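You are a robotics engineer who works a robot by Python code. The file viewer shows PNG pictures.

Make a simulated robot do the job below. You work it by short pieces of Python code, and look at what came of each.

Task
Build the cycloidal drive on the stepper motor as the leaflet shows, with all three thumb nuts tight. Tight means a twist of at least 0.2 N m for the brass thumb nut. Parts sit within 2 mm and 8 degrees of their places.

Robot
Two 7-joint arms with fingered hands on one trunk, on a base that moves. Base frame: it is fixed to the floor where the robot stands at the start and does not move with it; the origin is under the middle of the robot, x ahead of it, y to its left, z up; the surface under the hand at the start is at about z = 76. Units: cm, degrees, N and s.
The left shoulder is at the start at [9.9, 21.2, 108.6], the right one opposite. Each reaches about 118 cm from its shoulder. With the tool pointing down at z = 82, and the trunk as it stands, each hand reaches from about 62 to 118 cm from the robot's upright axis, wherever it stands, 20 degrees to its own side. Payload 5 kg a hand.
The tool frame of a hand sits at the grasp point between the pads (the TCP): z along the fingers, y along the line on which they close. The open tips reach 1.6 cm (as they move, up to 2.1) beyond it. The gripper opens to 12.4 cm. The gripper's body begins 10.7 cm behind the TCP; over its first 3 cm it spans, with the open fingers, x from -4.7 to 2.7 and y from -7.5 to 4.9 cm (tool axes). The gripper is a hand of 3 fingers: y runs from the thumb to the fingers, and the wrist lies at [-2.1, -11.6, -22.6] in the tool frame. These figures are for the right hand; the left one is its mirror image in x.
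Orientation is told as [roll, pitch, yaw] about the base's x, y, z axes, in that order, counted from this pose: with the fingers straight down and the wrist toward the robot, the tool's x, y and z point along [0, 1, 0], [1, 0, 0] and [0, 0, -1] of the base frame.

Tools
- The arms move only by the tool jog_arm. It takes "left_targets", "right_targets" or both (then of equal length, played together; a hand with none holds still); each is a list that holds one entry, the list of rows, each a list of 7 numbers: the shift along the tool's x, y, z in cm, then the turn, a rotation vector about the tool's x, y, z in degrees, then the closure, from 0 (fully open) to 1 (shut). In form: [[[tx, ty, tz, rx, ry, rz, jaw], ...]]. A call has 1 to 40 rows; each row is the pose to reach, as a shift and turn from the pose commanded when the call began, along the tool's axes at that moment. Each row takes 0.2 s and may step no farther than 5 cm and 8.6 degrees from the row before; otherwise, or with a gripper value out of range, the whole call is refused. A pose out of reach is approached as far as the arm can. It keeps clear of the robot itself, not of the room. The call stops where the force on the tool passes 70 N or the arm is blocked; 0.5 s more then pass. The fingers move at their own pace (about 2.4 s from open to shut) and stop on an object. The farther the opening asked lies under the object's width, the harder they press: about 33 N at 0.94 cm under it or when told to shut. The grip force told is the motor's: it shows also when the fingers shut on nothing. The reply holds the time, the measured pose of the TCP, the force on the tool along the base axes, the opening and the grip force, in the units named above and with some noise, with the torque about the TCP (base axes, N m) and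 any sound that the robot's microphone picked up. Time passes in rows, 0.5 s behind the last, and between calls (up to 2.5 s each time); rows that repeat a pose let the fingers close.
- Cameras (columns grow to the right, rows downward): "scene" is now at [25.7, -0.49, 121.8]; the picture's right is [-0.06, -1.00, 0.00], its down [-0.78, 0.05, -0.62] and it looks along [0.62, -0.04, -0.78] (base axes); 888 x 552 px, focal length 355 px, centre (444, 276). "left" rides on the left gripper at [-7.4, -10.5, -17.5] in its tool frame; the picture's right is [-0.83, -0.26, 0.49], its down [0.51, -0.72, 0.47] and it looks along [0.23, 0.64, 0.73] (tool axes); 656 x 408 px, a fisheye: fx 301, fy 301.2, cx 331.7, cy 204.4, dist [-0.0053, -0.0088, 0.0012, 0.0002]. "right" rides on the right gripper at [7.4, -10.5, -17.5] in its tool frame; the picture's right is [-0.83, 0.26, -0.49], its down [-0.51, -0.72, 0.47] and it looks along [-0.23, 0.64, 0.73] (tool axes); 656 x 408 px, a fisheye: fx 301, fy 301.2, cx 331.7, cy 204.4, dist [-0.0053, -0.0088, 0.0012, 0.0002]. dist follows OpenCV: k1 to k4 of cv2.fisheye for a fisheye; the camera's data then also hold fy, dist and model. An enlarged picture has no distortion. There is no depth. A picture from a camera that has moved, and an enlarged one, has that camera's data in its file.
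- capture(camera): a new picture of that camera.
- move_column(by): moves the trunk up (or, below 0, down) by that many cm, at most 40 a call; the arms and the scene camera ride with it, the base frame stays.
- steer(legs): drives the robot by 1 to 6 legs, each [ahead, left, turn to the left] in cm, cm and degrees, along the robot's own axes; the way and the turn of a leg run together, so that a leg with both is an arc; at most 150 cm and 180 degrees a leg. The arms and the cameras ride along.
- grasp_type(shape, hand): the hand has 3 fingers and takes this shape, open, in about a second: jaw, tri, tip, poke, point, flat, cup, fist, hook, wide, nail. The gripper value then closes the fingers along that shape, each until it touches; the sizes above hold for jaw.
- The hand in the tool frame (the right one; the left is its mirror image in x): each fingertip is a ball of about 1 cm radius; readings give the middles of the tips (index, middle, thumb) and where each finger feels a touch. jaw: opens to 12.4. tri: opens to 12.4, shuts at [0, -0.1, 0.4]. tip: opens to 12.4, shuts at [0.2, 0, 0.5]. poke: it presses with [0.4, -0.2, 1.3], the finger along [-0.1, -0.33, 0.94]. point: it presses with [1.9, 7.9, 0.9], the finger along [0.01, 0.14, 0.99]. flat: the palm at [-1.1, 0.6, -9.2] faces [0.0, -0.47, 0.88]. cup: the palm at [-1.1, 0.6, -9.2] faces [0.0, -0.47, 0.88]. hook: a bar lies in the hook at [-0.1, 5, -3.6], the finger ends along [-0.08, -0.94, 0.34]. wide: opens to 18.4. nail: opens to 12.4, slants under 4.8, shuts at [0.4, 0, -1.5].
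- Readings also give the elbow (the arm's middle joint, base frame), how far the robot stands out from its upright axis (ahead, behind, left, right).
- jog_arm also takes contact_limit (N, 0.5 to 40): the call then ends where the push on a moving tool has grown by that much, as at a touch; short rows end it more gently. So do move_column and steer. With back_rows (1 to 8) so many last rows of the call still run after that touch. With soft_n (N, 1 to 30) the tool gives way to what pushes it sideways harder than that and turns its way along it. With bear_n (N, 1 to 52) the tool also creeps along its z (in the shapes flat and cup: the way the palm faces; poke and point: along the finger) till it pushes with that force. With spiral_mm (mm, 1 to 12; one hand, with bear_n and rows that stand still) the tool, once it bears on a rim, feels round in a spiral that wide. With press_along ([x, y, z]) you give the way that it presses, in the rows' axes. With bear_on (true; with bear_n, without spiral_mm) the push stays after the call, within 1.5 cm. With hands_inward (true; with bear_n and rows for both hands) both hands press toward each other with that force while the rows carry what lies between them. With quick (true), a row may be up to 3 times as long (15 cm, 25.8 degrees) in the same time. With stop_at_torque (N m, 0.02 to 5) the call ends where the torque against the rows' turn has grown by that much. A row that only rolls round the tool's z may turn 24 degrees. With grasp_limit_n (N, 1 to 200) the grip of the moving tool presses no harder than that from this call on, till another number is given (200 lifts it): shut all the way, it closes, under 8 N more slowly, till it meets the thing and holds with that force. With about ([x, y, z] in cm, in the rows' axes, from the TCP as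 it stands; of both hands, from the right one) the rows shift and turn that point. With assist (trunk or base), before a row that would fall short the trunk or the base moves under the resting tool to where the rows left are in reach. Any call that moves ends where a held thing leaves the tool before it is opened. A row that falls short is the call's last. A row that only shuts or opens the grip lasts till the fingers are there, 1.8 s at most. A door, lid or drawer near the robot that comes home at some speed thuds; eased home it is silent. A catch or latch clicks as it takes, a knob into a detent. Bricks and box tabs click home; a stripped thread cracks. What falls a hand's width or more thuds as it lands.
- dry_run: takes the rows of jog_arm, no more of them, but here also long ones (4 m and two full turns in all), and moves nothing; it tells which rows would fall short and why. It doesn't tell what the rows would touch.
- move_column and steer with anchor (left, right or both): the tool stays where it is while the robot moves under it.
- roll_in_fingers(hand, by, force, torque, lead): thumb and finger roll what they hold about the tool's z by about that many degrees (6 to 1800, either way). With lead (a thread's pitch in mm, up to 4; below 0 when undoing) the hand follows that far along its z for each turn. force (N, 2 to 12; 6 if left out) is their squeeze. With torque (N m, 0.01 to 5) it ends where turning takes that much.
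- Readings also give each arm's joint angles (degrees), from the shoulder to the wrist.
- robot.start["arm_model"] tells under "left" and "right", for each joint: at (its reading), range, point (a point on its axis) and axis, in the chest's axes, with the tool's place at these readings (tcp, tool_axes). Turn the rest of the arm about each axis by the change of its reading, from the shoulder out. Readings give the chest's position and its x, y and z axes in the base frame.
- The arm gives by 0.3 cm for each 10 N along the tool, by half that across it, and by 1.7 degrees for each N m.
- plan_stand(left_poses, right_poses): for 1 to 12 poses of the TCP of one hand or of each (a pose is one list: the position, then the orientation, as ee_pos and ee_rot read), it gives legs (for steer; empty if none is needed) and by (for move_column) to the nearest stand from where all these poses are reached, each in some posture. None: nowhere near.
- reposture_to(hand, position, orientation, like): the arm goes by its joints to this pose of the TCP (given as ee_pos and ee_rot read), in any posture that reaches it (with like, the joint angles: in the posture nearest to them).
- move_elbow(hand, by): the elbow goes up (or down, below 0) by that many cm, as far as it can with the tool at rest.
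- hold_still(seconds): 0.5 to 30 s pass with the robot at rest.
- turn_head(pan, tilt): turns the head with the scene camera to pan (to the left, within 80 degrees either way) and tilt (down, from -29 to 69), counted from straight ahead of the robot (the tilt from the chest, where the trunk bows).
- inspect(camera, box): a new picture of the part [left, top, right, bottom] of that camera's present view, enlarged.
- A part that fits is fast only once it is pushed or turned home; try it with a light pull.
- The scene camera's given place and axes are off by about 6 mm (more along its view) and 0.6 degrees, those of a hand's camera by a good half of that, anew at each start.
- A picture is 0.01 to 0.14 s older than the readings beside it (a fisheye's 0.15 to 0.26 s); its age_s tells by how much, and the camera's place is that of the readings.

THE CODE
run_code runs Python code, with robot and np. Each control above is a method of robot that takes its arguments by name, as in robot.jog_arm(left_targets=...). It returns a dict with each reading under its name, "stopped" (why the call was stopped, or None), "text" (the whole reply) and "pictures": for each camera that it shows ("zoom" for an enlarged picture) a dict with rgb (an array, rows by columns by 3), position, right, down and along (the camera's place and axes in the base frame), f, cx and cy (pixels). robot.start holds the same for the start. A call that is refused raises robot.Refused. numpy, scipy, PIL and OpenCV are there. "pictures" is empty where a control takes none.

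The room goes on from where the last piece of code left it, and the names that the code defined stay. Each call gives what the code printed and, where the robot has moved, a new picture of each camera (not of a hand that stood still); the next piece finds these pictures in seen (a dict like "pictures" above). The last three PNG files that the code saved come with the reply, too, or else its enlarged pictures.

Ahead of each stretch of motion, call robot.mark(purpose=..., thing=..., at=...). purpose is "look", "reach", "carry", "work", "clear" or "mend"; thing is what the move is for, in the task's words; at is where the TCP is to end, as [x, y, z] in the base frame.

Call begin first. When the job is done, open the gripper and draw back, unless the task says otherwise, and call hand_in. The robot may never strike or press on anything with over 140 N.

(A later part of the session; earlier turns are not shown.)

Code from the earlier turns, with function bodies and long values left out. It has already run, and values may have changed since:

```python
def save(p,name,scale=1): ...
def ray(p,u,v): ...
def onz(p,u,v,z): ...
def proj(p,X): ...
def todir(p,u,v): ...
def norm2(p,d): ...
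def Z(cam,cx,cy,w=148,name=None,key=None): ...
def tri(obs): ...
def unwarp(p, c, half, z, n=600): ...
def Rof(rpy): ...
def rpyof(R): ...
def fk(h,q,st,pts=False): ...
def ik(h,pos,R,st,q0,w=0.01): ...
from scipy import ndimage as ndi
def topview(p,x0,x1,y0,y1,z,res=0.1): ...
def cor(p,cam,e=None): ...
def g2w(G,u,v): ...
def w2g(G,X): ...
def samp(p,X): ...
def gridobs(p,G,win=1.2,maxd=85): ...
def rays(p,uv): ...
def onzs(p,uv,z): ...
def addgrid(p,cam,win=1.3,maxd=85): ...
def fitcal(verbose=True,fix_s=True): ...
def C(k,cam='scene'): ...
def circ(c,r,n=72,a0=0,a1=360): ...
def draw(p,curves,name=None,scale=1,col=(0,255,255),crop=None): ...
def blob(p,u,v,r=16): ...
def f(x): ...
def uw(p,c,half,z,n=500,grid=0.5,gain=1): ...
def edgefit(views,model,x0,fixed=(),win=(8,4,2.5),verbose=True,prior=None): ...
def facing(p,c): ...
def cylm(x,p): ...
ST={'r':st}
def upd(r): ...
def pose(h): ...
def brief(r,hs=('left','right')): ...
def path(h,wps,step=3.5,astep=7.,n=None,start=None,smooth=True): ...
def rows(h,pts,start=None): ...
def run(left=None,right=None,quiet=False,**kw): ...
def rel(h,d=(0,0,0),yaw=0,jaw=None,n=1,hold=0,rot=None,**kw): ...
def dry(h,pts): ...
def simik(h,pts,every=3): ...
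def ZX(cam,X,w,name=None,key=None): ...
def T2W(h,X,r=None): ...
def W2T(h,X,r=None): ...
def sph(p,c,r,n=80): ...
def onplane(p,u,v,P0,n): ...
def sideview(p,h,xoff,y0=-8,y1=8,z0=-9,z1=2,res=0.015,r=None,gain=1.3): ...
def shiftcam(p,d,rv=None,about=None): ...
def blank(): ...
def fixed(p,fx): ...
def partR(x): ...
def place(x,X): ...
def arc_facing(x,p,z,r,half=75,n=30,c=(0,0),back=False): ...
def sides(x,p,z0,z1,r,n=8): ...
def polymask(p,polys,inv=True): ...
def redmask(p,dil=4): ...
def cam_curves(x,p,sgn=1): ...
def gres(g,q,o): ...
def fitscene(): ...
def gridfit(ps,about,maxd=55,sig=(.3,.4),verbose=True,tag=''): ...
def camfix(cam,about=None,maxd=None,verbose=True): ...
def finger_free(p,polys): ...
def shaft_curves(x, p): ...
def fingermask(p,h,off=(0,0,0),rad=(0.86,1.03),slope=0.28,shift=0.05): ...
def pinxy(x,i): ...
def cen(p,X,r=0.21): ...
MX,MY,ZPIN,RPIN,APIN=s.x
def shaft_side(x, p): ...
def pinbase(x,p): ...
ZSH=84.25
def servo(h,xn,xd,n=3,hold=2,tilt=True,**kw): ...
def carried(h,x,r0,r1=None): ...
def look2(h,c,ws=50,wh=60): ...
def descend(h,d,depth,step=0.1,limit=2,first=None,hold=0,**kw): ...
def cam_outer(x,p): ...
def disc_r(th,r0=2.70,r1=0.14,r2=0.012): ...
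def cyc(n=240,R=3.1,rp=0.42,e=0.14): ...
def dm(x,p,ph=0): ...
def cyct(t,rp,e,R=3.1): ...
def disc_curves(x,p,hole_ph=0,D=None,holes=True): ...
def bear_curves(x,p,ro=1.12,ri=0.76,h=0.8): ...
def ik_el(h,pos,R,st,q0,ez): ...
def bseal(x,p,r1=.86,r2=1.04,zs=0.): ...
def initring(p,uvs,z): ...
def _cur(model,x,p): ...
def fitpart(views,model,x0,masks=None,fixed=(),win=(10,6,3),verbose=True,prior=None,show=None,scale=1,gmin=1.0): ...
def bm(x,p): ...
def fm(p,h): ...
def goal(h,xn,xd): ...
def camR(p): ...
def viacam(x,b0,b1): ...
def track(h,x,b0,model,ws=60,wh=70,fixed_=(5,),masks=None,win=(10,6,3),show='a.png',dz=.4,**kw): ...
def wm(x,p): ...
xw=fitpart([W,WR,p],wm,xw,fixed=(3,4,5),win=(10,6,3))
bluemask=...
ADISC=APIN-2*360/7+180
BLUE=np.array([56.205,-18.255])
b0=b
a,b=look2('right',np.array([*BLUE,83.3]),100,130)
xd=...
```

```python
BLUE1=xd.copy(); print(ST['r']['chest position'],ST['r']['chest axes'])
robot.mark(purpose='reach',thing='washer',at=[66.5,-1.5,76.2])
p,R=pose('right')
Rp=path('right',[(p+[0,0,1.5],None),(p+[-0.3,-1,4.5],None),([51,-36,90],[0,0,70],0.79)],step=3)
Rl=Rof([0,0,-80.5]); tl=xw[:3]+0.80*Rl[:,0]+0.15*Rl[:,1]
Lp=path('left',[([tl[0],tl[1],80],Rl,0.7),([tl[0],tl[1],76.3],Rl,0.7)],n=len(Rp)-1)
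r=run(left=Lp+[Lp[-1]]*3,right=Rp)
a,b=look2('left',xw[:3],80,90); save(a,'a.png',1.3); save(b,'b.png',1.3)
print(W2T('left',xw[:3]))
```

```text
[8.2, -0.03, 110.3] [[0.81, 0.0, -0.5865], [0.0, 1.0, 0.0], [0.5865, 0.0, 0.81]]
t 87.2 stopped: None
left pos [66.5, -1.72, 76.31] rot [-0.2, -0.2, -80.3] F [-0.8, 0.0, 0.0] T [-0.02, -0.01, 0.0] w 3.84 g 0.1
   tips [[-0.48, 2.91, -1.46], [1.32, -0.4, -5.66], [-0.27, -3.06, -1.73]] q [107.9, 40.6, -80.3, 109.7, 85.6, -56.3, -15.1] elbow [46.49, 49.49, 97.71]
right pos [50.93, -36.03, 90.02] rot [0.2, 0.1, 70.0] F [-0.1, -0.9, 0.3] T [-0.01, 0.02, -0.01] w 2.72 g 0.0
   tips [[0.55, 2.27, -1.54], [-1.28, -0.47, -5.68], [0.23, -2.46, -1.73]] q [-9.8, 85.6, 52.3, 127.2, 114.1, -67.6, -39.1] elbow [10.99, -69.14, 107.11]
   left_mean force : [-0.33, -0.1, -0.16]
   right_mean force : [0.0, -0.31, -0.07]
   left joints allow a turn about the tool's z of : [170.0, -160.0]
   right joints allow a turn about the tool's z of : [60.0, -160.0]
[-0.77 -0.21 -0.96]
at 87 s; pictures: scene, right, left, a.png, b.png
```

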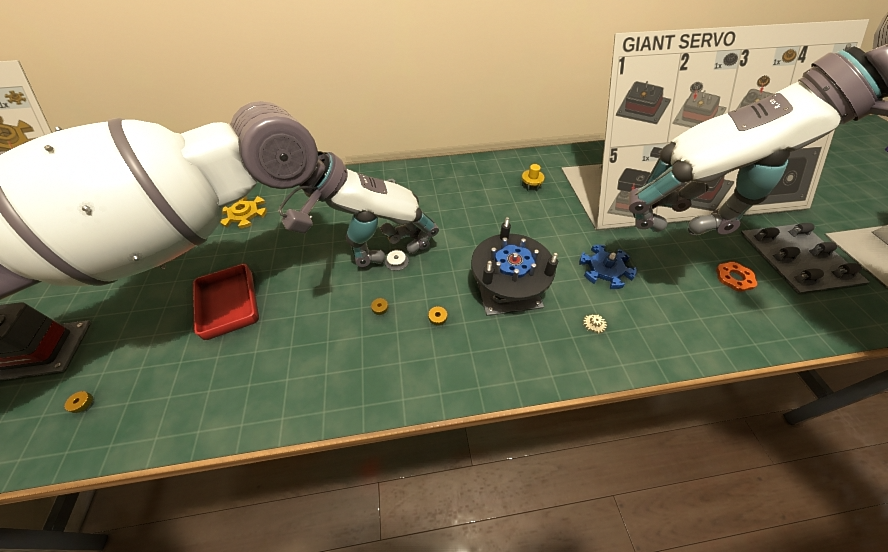

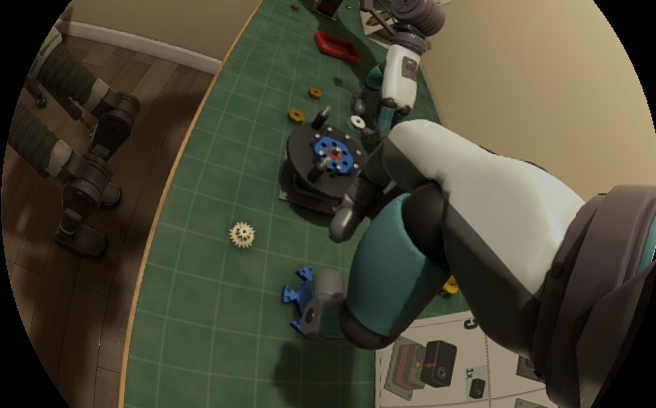

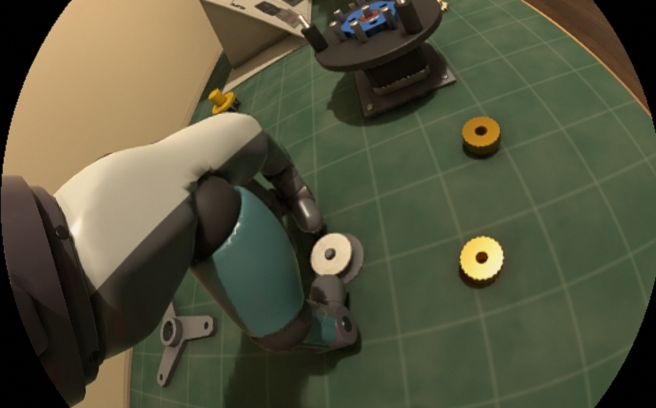

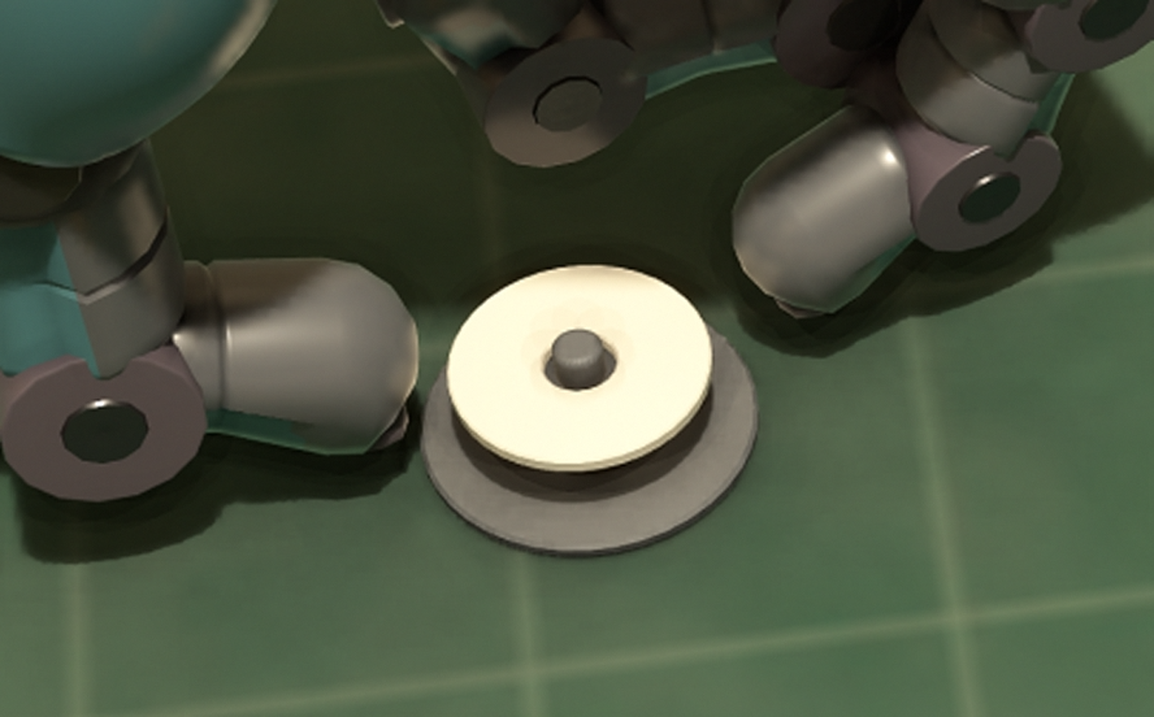

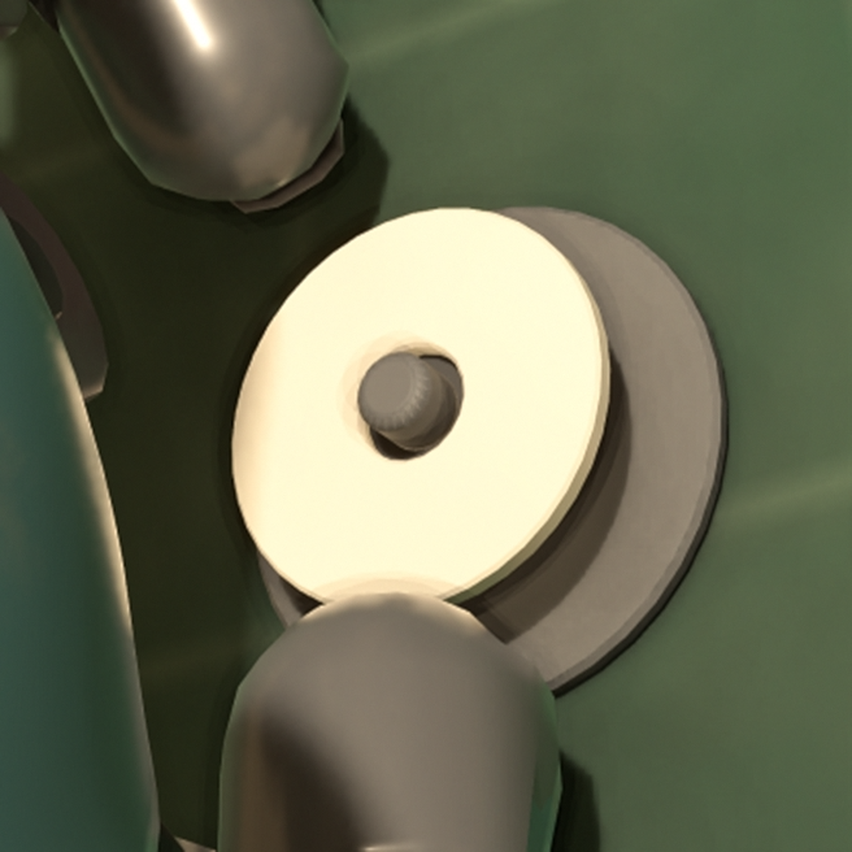

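```python
fr_=camfix('right'); c3=fixed(ZX('right',xw[:3],45,'a.png'),fr_)
R=pose('left')[1]
X,e=tri([(a,797/1.3,318/1.3),(b,343/1.3,153/1.3)]); print('index corner',X,(X-xw[:3])@R,e)
for uv in ((245,212),(268,209),(320,183)): print((onz(b,uv[0]/1.3,uv[1]/1.3,X[2])-xw[:3])@R)
```

```text
right fix [-0.1   0.03 -0.07 -0.08  0.08 -0.02] n 87 med 0.22 sd [0.01 0.01 0.01 0.02 0.03 0.01]
index corner [66.26 -4.25 76.82] [0.11 2.66 0.47] [0.0024210014965670656, 0.0024210014965748644]
[1.07 2.65 0.47]
[0.87 2.56 0.47]
[0.37 2.52 0.47]
at 87 s; pictures: a.png
```

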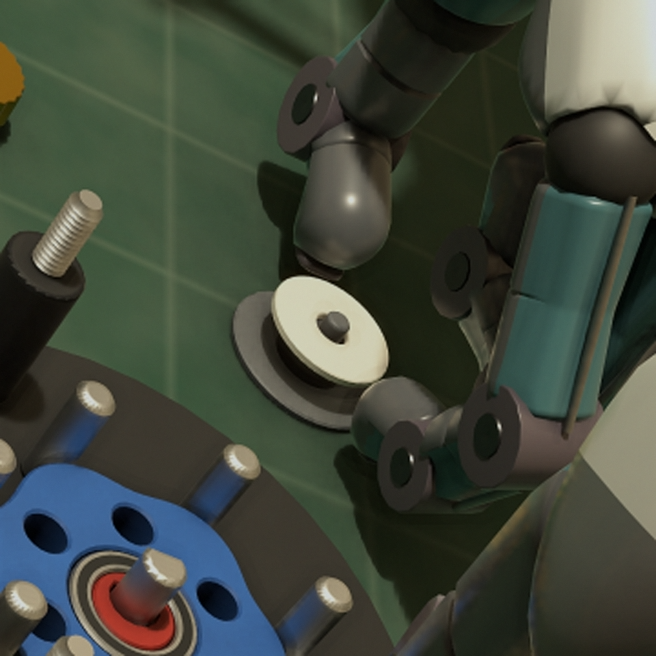

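```python
for n,ua,uc in (('thumb nail',(403,439),(299,266)),('thumb IP',(104,430),(304,104)),('index DIP',(989,197),(402,467))):
    X,e=tri([(a,ua[0]/1.3,ua[1]/1.3),(c3,*uc)]); print(n,(X-xw[:3])@R,W2T('left',X),e)
    if n=='thumb nail':
        for uv in ((299,266),(318,277),(340,279)): print('   ',(onz(c3,*uv,X[2])-xw[:3])@R)
tips=T2W('left',ST['r']['left_fingertips'])
ims=[draw(p,[sph(p,tips[0],.86),sph(p,tips[2],1.)]) for p in (b,c3)]; save(np.hstack(ims),'a.png',1.3)
```

```text
thumb nail [-0.09 -2.21  0.33] [-0.86 -2.41 -0.64] [0.025655226257717365, 0.025655226257698723]
    [-0.13 -2.19  0.33]
    [ 0.36 -2.    0.32]
    [ 1.04 -2.15  0.32]
thumb IP [-0.3  -5.45 -1.51] [-1.07 -5.65 -2.47] [0.023209533210463568, 0.023209533210467162]
index DIP [-0.37  5.   -1.11] [-1.13  4.8  -2.08] [0.006882500610055079, 0.006882500610030492]
at 87 s; pictures: a.png
```

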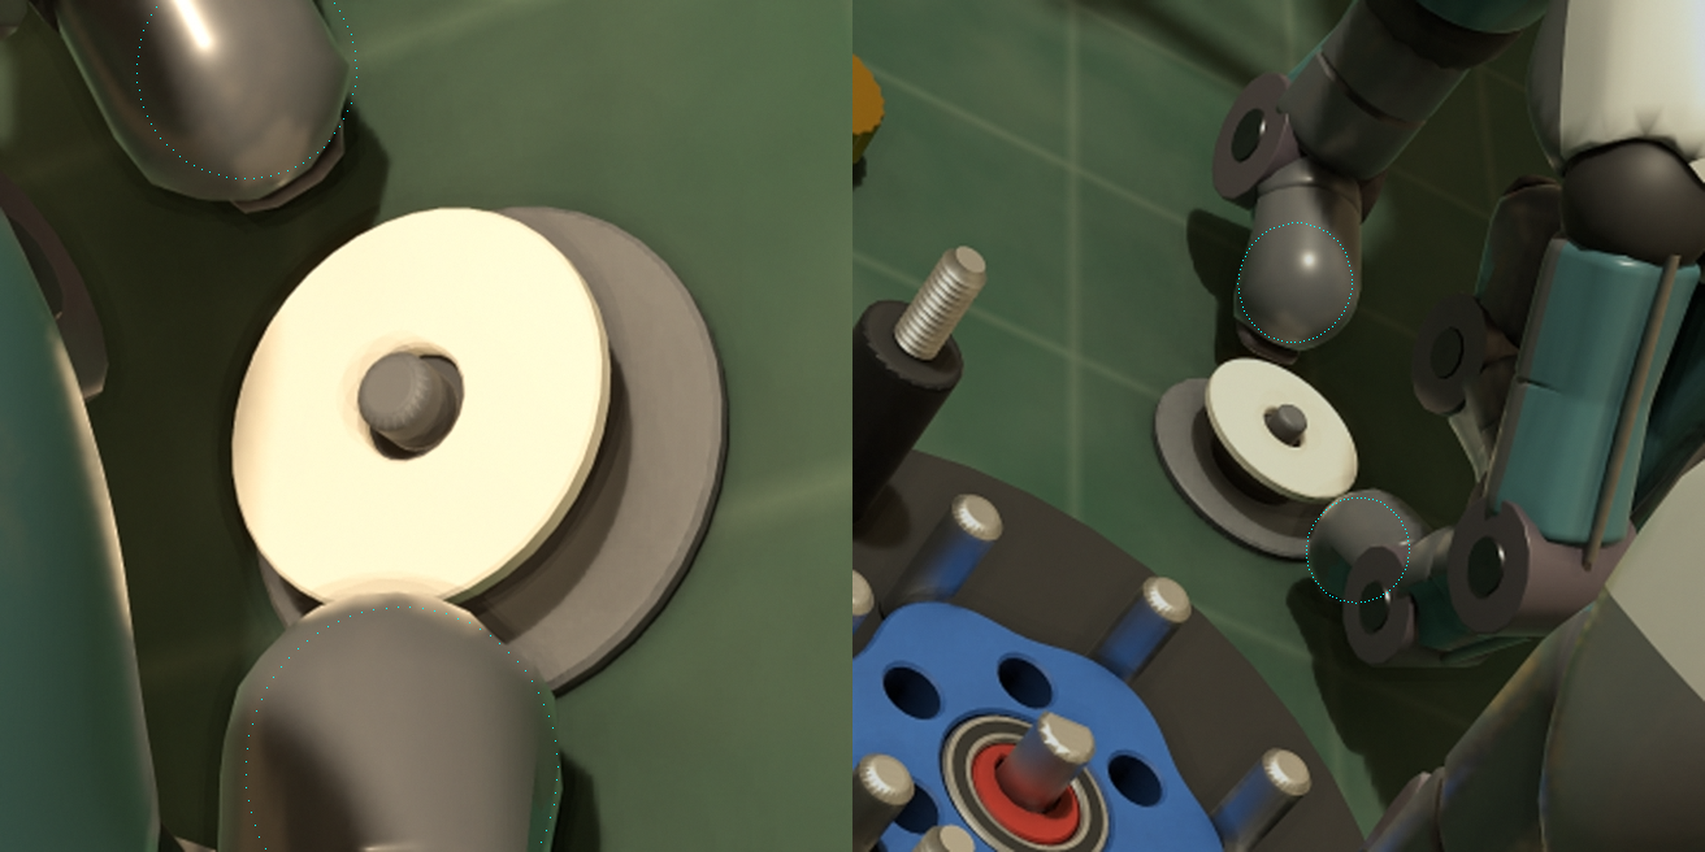

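```python
p,R=pose('left'); d=-0.12*R[:,0]-0.24*R[:,1]+np.array([0,0,0.03])
r=run(left=[(p+d,R,0.7),(p+d,R,0.7),(p+d,R,1.0),(p+d,R,1.0)],grasp_limit_n=4)
a=ZX('scene',xw[:3],70,'b.png')
robot.mark(purpose='carry',thing='washer',at=[57,-18.1,83.3])
r=rel('left',(0,0,1.8),n=3,hold=2)
a,b=look2('left',xw[:3]+[0,0,1.7],70,80); fr_=camfix('right',verbose=False); c3=fixed(ZX('right',xw[:3]+[0,0,1.7],40),fr_)
def wm(x,p): return [(place(x,arc_facing(x,p,-.01,1.525,85,40,back=True)),-1),(place(x,arc_facing(x,p,-.145,1.525,80,40)),-1)]
def whitemask(p,dil=3):
    im=p['rgb'].astype(float); m=(im.min(2)>95)&(im[...,0]>im[...,2]*1.05)
    return ndi.binary_dilation(ndi.binary_opening(m,iterations=3),iterations=dil)
xw2=fitpart([a,b,c3],wm,[*(xw[:3]+[0,0,1.65]),0,0,0],[fm(p,'left') for p in (a,b,c3)],fixed=(5,),win=(25,14,6,3),show='a.png',scale=0.85)
print(W2T('left',xw2[:3]))
```

```text
t 89.6 stopped: None
left pos [66.43, -1.38, 76.42] rot [-0.2, -0.2, -80.3] F [0.4, -2.4, 1.3] T [-0.01, 0.01, 0.03] w 2.2 g 3.9
   tips [[-0.55, 1.99, -1.53], [1.27, -0.52, -6.37], [-0.22, -2.17, -1.74]] q [107.8, 40.9, -80.2, 110.0, 85.7, -56.3, -15.1] elbow [46.26, 49.78, 97.52]
   left_mean force : [0.14, -0.65, 0.6]
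   left_touch : [[-0.47, 1.37, -0.75], None, [-0.58, -1.66, -0.82]]
   right_mean force : [-0.09, -0.06, 0.01]
   left joints allow a turn about the tool's z of : [170.0, -160.0]
t 90.7 stopped: None
left pos [66.35, -1.59, 78.2] rot [-0.2, -0.2, -80.3] F [0.1, 0.0, -0.6] T [0.02, 0.04, -0.02] w 1.97 g 3.7
   tips [[-0.56, 1.82, -1.41], [1.23, -0.39, -6.64], [-0.26, -2.26, -1.69]] q [108.8, 40.9, -79.3, 110.5, 86.5, -57.6, -14.4] elbow [46.57, 49.85, 98.41]
   left_mean force : [0.72, 0.12, 0.25]
   left_touch : [[-0.51, 1.3, -0.62], None, [-0.62, -1.72, -0.72]]
   right_mean force : [-0.59, 0.3, -0.07]
   left joints allow a turn about the tool's z of : [170.0, -160.0]
fit [(65.597), (-1.467), (78.958), (1.85), (-4.639), (0.0)] n [51, 52, 47] med 0.55 sd [0.   0.   0.   0.2  0.17]
[-0.72 -0.25 -0.76]
at 91 s; pictures: scene, left, b.png, a.png
```

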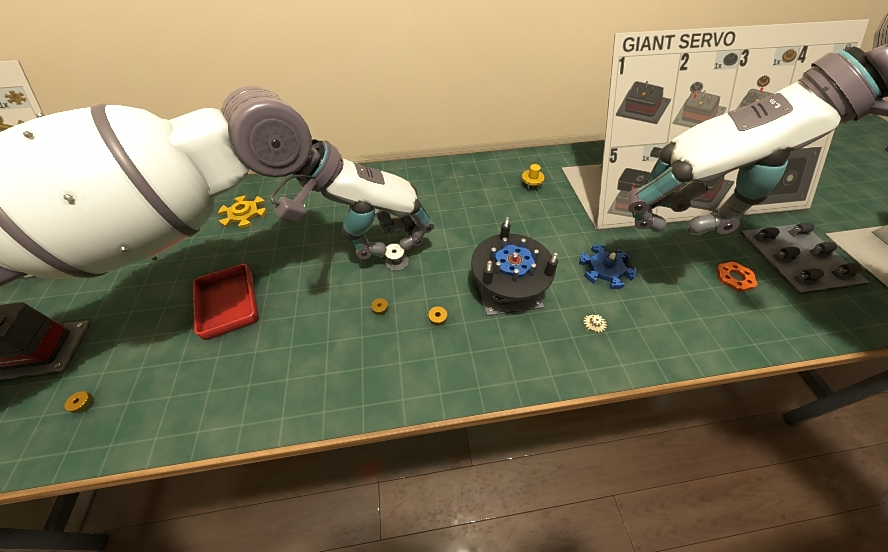

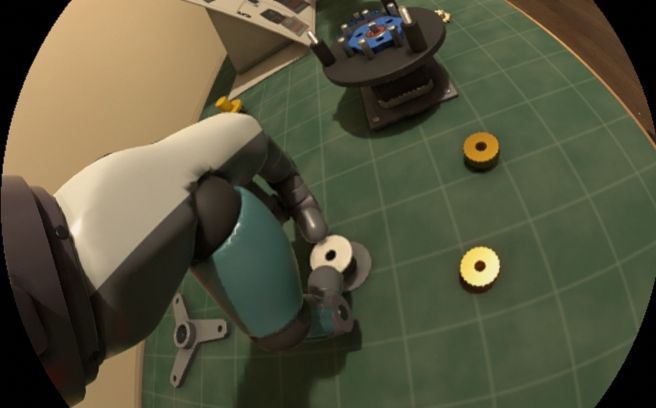

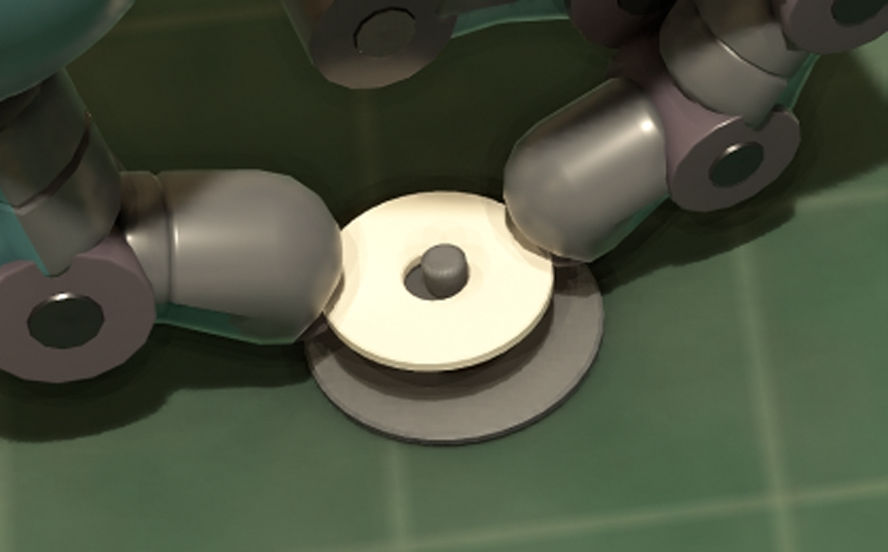

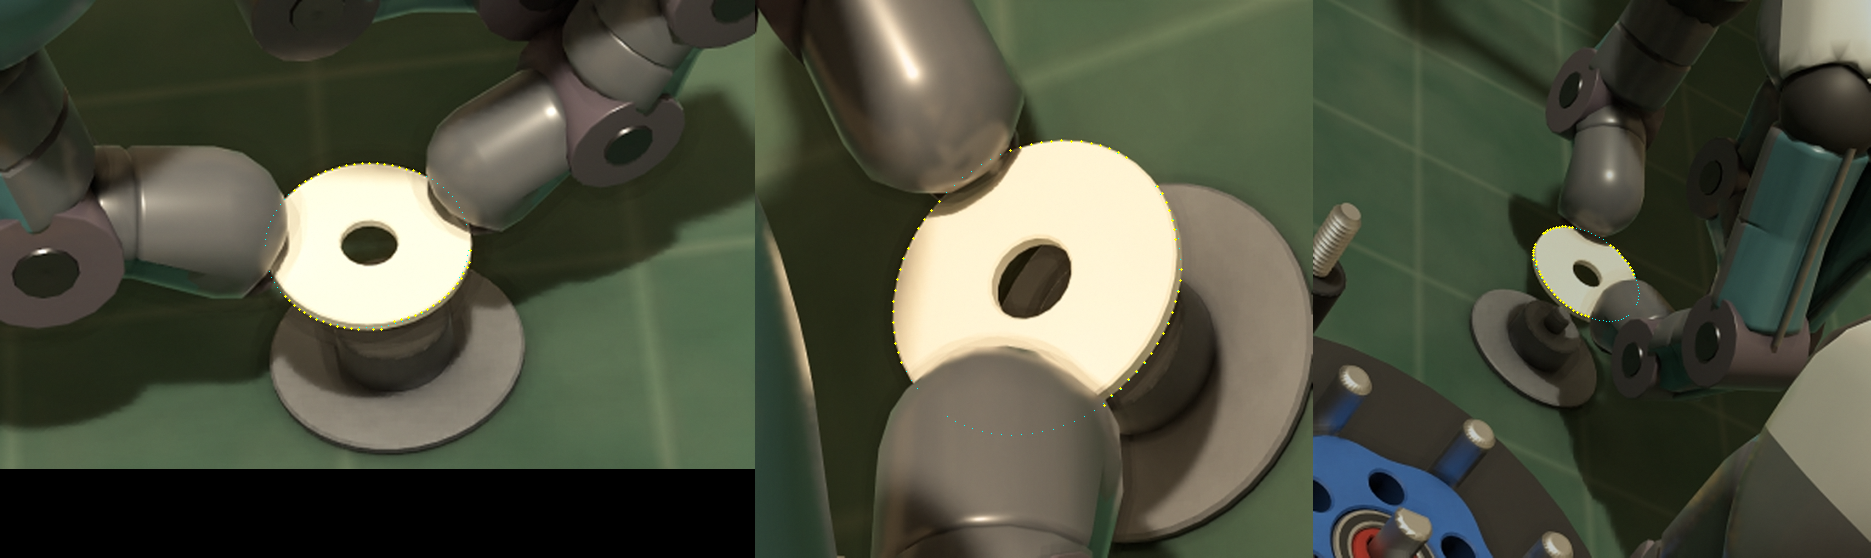

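```python
b0=b
pg,Rg=goal('left',xw2,[MX,MY,ZSH+0.45+.156,0,0,-0.2]); print(pg,rpyof(Rg))
p,R=pose('left')
pts=path('left',[(p+[0,0,5],None),(p+[-1.5,-2.5,9.5],None),(pg+[1,2,3.8],Rg),(pg+[0,0,2.5],Rg),(pg,Rg)],step=2.8); pts+=[pts[-1]]*2
r=run(left=pts)
def track3(h,x,b0,model,ws=60,wh=70,wo=50,fixed_=(5,),masks=None,win=(10,6,3),show='a.png',dz=.4,**kw):
    o='left' if h=='right' else 'right'
    fx=camfix(h,verbose=False); b1=fixed(cor(Z(h,330,260,60),h),fx)
    x=viacam(x,b0,b1); fs=camfix('scene',verbose=False); fo=camfix(o,verbose=False); c=x[:3]-[0,0,dz]
    vs=[fixed(ZX('scene',c,ws),fs),fixed(ZX(h,c,wh),fx),fixed(ZX(o,c,wo),fo)]
    ms=[fm(p,h) for p in vs]
    if masks: ms=[m&masks(p) for m,p in zip(ms,vs)]
    x=fitpart(vs,model,x,ms,fixed=fixed_,win=win,show=show,scale=.85,**kw)
    return x,vs[0],vs[1]
xw2,a,b=track3('left',xw2,b0,wm,70,80,55,win=(14,8,4,3))
print('bottom - shaft top',place(xw2,[[0,0,-.156]])[0]-[MX,MY,ZSH])
```

```text
[ 56.91 -18.25  84.04] [ -5.09  -1.24 -80.44]
t 93.8 stopped: None
left pos [56.93, -18.13, 83.79] rot [-4.9, -1.0, -80.3] F [0.0, 0.1, 0.2] T [0.0, 0.01, 0.01] w 1.97 g 4.1
   tips [[-0.56, 1.82, -1.41], [1.23, -0.39, -6.64], [-0.26, -2.26, -1.69]] q [114.0, 24.8, -81.1, 114.3, 80.6, -59.6, 9.5] elbow [53.91, 37.81, 100.4]
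   left_mean force : [0.06, 0.23, -0.26]
   left_touch : [[-0.42, 1.28, -0.59], None, [-0.66, -1.56, -0.8]]
   right_mean force : [0.03, -0.05, -0.41]
   left joints allow a turn about the tool's z of : [180.0, -150.0]
fit [(56.175), (-18.038), (84.715), (2.282), (-1.595), (-0.217)] n [55, 54, 50] med 0.83 sd [0.   0.   0.01 0.17 0.15]
bottom - shaft top [-0.04  0.07  0.31]
at 94 s; pictures: scene, left, a.png
```

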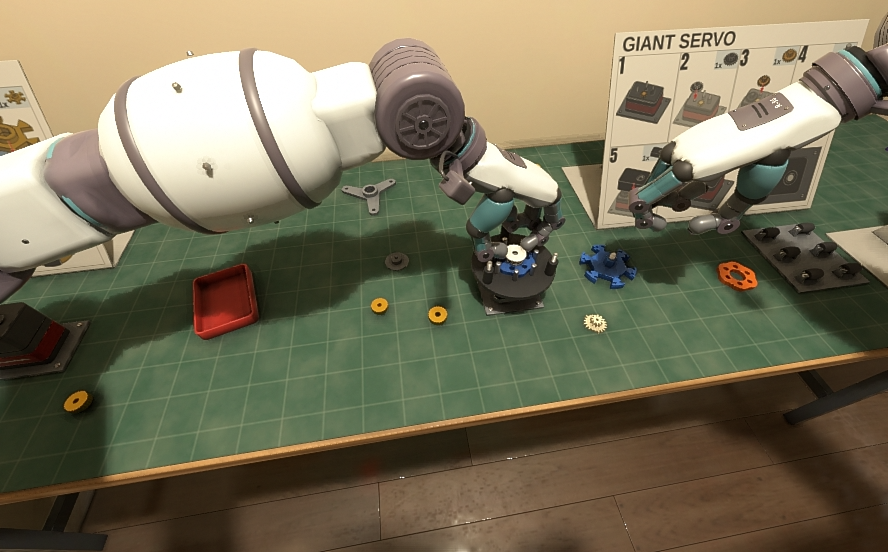

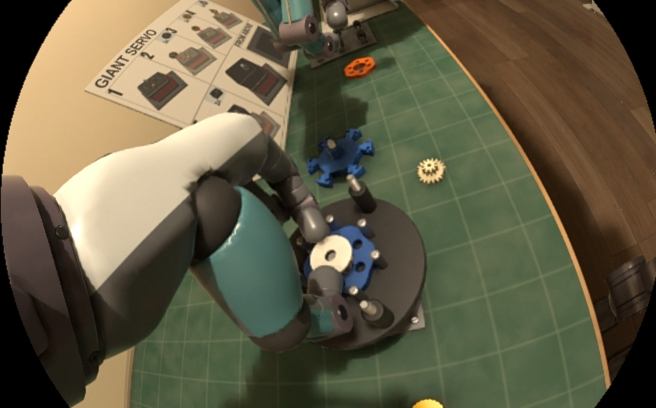

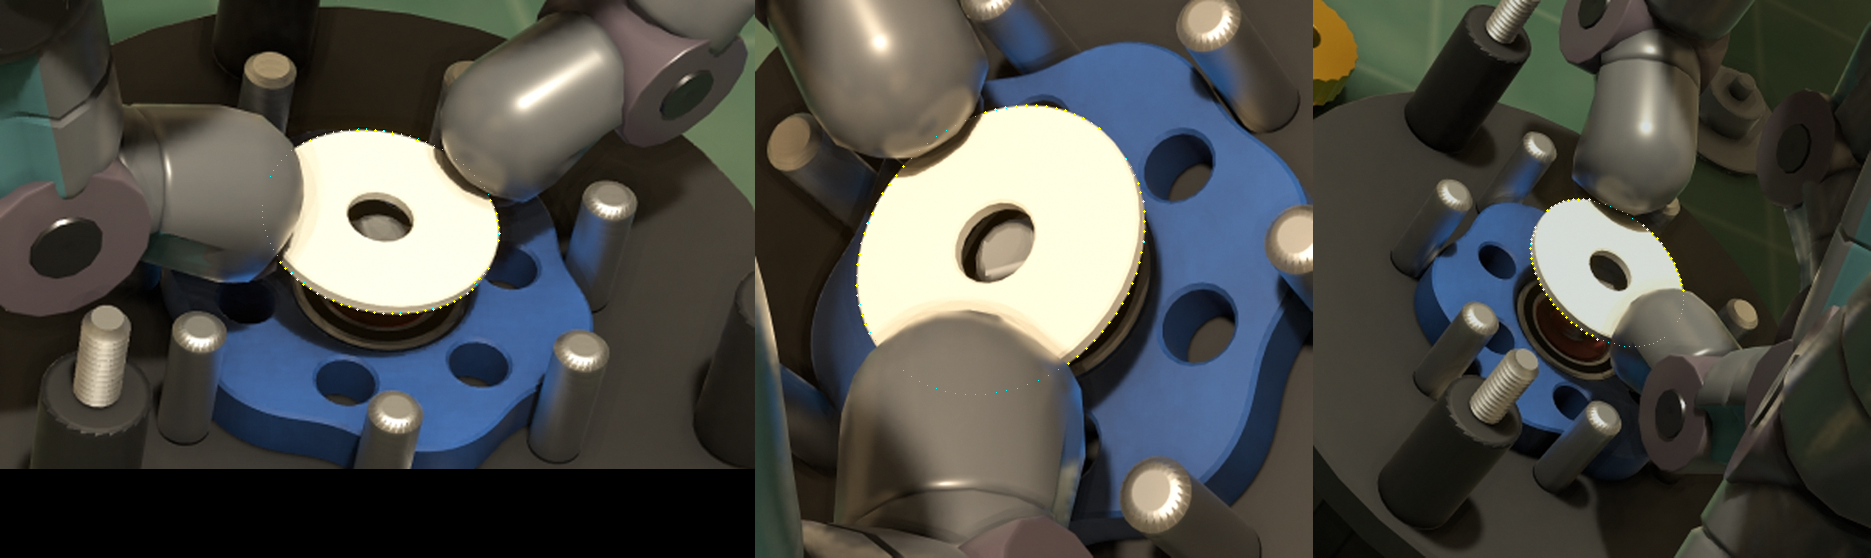

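```python
b0=b
r=rel('left',(0.04,-0.07,-0.27),n=1,hold=2)
xw2,a,b=track3('left',xw2,b0,wm,70,80,55,win=(8,4,3),show=None)
e=place(xw2,[[0,0,-.156]])[0]-[MX,MY,ZSH]; print('bottom - shaft top',e)
if np.hypot(*e[:2])<0.1:
    b0=b
    descend('left',-e[:2],0.56,0.08,2.0,hold=2)
    xw2,a,b=track3('left',xw2,b0,wm,70,80,55,win=(10,6,3))
    print('bottom - shaft top',place(xw2,[[0,0,-.156]])[0]-[MX,MY,ZSH])
else: blank()
```

```text
t 94.5 stopped: None
left pos [57.03, -18.26, 83.61] rot [-4.9, -1.0, -80.3] F [-0.3, -0.1, -0.7] T [0.02, -0.02, 0.03] w 1.97 g 4.2
   tips [[-0.56, 1.82, -1.41], [1.23, -0.39, -6.64], [-0.26, -2.26, -1.69]] q [113.9, 24.7, -81.2, 114.1, 80.4, -59.5, 9.5] elbow [53.91, 38.05, 100.14]
   left_mean force : [-0.54, 0.32, -0.08]
   left_touch : [[-0.39, 1.31, -0.54], None, [-0.58, -1.64, -0.79]]
   right_mean force : [0.19, -0.01, -0.06]
   left joints allow a turn about the tool's z of : [180.0, -150.0]
fit [(56.255), (-18.165), (84.492), (2.258), (-1.532), (-0.237)] n [56, 54, 49] med 0.43 sd [0.   0.   0.01 0.16 0.12]
bottom - shaft top [ 0.04 -0.06  0.09]
t 95.8 stopped: stopped in row 4 (left hand): the force on the tool changed by as much as was asked; the commanded pose now lies on the row's line, as far along as the tool got
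left pos [56.86, -18.24, 83.41] rot [-4.9, -1.0, -80.3] F [1.4, -0.4, 0.7] T [0.02, 0.01, 0.0] w 2.01 g 3.8
   tips [[-0.56, 1.82, -1.41], [1.23, -0.39, -6.64], [-0.26, -2.26, -1.69]] q [113.7, 24.7, -81.2, 114.2, 80.2, -59.5, 9.5] elbow [53.8, 38.14, 100.39]
   left_touch : [[-0.55, 1.32, -0.61], None, [-0.59, -1.57, -0.82]]
   left joints allow a turn about the tool's z of : [180.0, -150.0]
   stopped in row 4 (left hand) : the force on the tool changed by as much as was asked; the commanded pose now lies on the row's line, as far along as the tool got
fit [(56.15), (-18.138), (84.395), (2.36), (-1.695), (-0.225)] n [54, 52, 48] med 0.42 sd [0.   0.   0.01 0.17 0.11]
bottom - shaft top [-0.06 -0.03 -0.01]
at 96 s; pictures: scene, left, a.png
```

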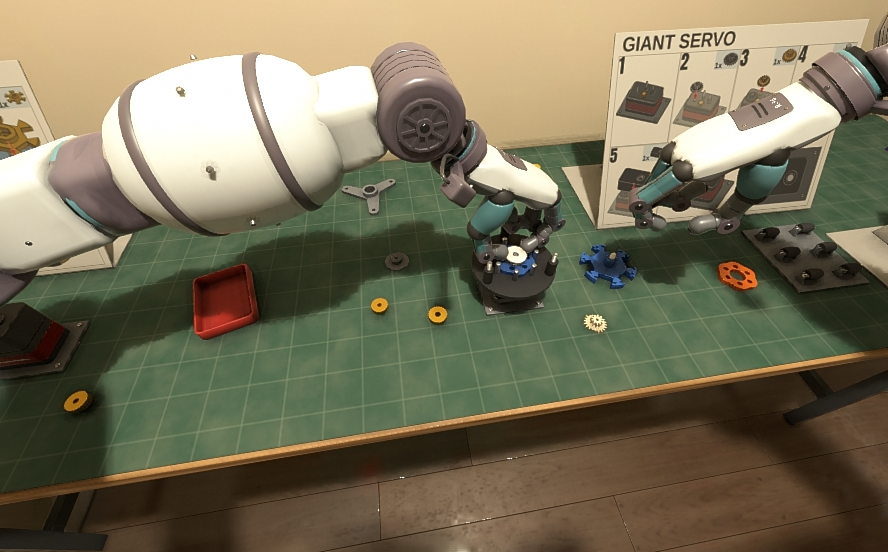

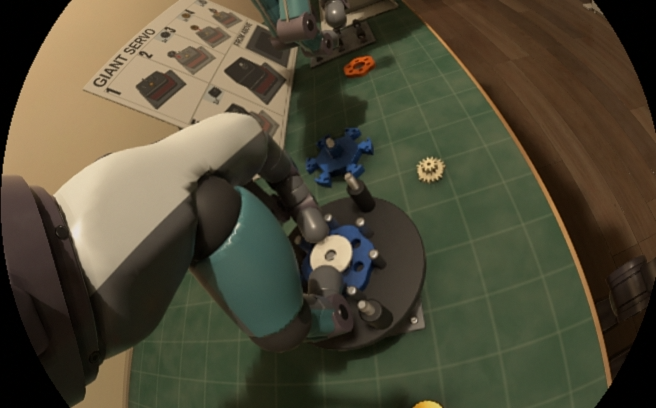

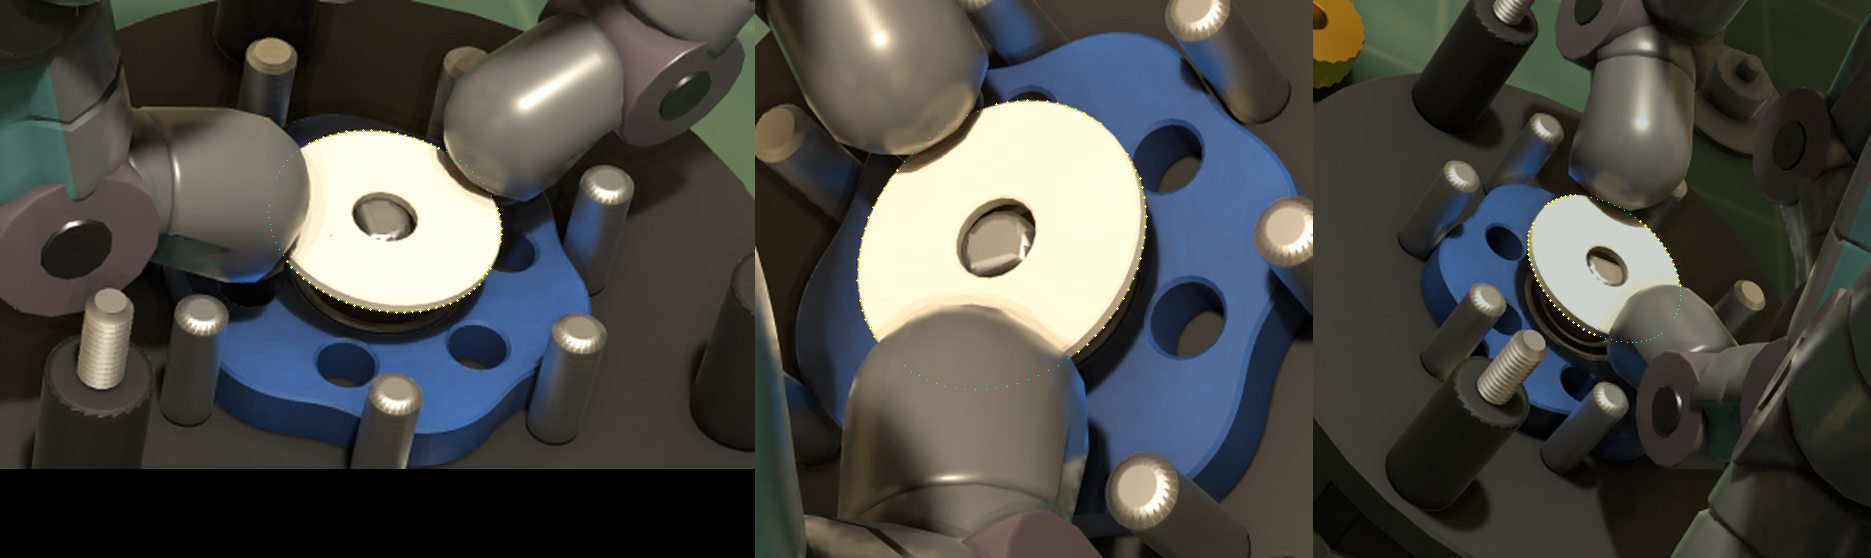

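```python
b0=b
descend('left',[0.07,0.04],0.42,0.07,2.5,first=[0.0],hold=2)
xw2,a,b=track3('left',xw2,b0,wm,70,80,55,win=(10,6,3))
print('bottom - shaft top',place(xw2,[[0,0,-.156]])[0]-[MX,MY,ZSH])
```

```text
t 97.3 stopped: stopped in row 5 (left hand): the force on the tool changed by as much as was asked; the commanded pose now lies on the row's line, as far along as the tool got
left pos [56.85, -18.21, 83.41] rot [-4.9, -1.0, -80.3] F [0.5, 1.0, 0.8] T [0.0, 0.0, -0.02] w 2.01 g 4.1
   tips [[-0.56, 1.82, -1.41], [1.23, -0.39, -6.64], [-0.29, -2.26, -1.79]] q [113.7, 24.7, -81.2, 114.2, 80.2, -59.5, 9.5] elbow [53.65, 38.26, 100.08]
   left_touch : [[-0.56, 1.35, -0.61], None, [-0.63, -1.64, -0.81]]
   left joints allow a turn about the tool's z of : [180.0, -150.0]
   stopped in row 5 (left hand) : the force on the tool changed by as much as was asked; the commanded pose now lies on the row's line, as far along as the tool got
fit [(56.143), (-18.13), (84.404), (2.72), (-1.59), (-0.23)] n [53, 52, 49] med 0.4 sd [0.   0.   0.01 0.16 0.11]
bottom - shaft top [-0.07 -0.02 -0.  ]
at 97 s; pictures: scene, a.png
```

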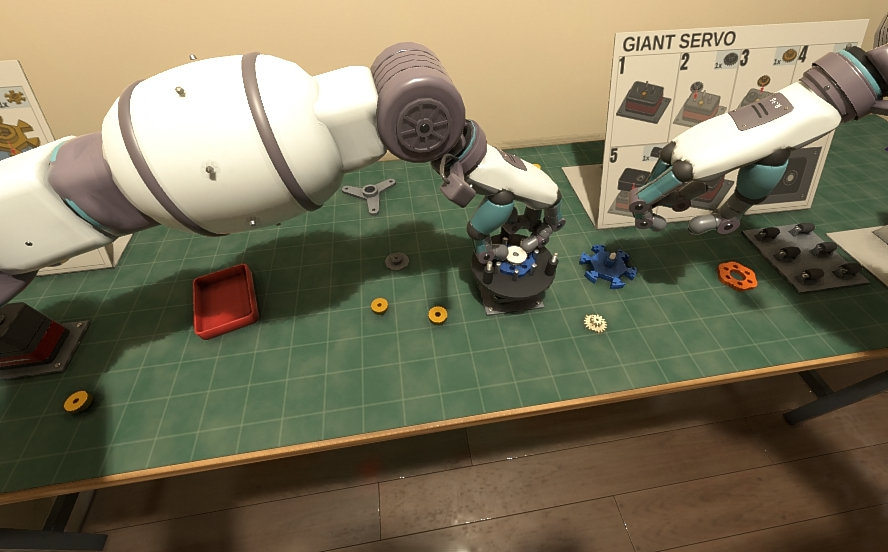

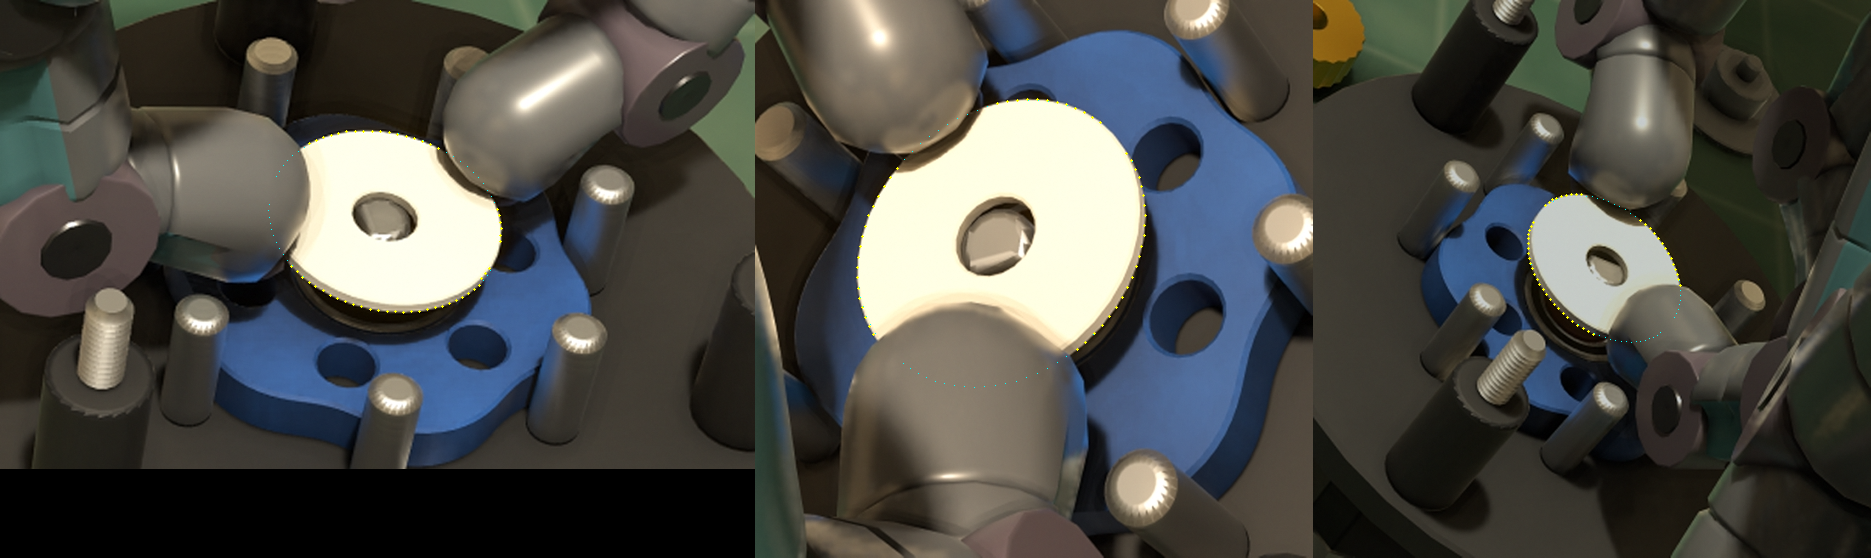

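```python
b0=b
p,R=pose('left')
r=run(left=[(p+[0.03,0.01,0.12],R,1.0),(p+[0.09,0.03,0.12],R,1.0),(p+[0.09,0.03,0.04],R,1.0),(p+[0.09,0.03,0.04],R,1.0),(p+[0.09,0.03,0.04],R,1.0)])
xw2,a,b=track3('left',xw2,b0,wm,70,80,55,win=(8,4,3),show=None)
e=place(xw2,[[0,0,-.156]])[0]-[MX,MY,ZSH]; print('bottom - shaft top',e); blank()
```

```text
t 98.3 stopped: None
left pos [56.99, -18.15, 83.51] rot [-4.9, -1.0, -80.3] F [-0.8, 0.1, 0.9] T [-0.02, 0.02, 0.02] w 1.99 g 3.8
   tips [[-0.56, 1.82, -1.41], [1.23, -0.39, -6.64], [-0.29, -2.26, -1.79]] q [113.7, 24.8, -81.1, 114.2, 80.4, -59.6, 9.3] elbow [53.65, 38.26, 100.08]
   left_mean force : [-0.6, -0.68, 0.66]
   left_touch : [[-0.42, 1.28, -0.59], None, [-0.61, -1.62, -0.94]]
   right_mean force : [0.04, -0.35, -0.52]
   left joints allow a turn about the tool's z of : [180.0, -150.0]
fit [(56.232), (-18.055), (84.439), (2.55), (-0.985), (-0.229)] n [54, 53, 52] med 0.37 sd [0.   0.   0.   0.14 0.1 ]
bottom - shaft top [0.02 0.05 0.03]
at 98 s; pictures: scene, z.png
```

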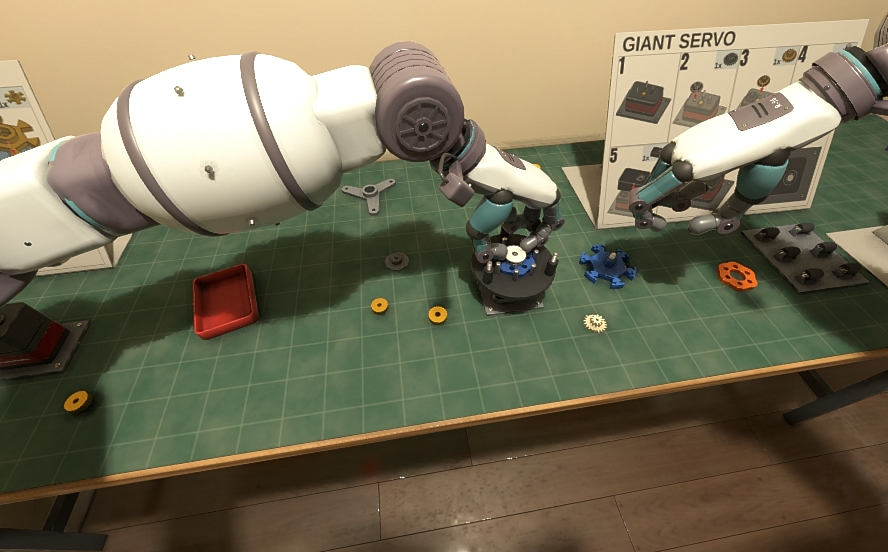

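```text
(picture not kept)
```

```python
b0=b
descend('left',[-0.02,-0.05],0.36,0.06,4.0,first=[0.0],hold=2)
xw2,a,b=track3('left',xw2,b0,wm,70,80,55,win=(10,6,3))
print('bottom - shaft top',place(xw2,[[0,0,-.156]])[0]-[MX,MY,ZSH])
```

```text
t 100.3 stopped: None
left pos [56.97, -18.23, 83.22] rot [-4.9, -1.0, -80.3] F [0.0, 0.8, 0.0] T [-0.02, 0.03, 0.01] w 1.99 g 4.0
   tips [[-0.56, 1.82, -1.41], [1.23, -0.39, -6.64], [-0.33, -2.33, -1.55]] q [113.4, 24.7, -81.3, 114.1, 80.0, -59.4, 9.4] elbow [53.63, 37.68, 99.93]
   left_mean force : [0.52, -0.03, 0.19]
   left_touch : [[-0.52, 1.32, -0.59], None, [-0.62, -1.65, -0.76]]
   right_mean force : [0.14, 0.06, -0.2]
   left joints allow a turn about the tool's z of : [180.0, -150.0]
fit [(56.203), (-18.156), (84.098), (2.502), (-1.083), (-0.223)] n [55, 54, 47] med 0.45 sd [0.   0.   0.01 0.16 0.11]
bottom - shaft top [-0.01 -0.05 -0.31]
at 100 s; pictures: scene, left, a.png
```

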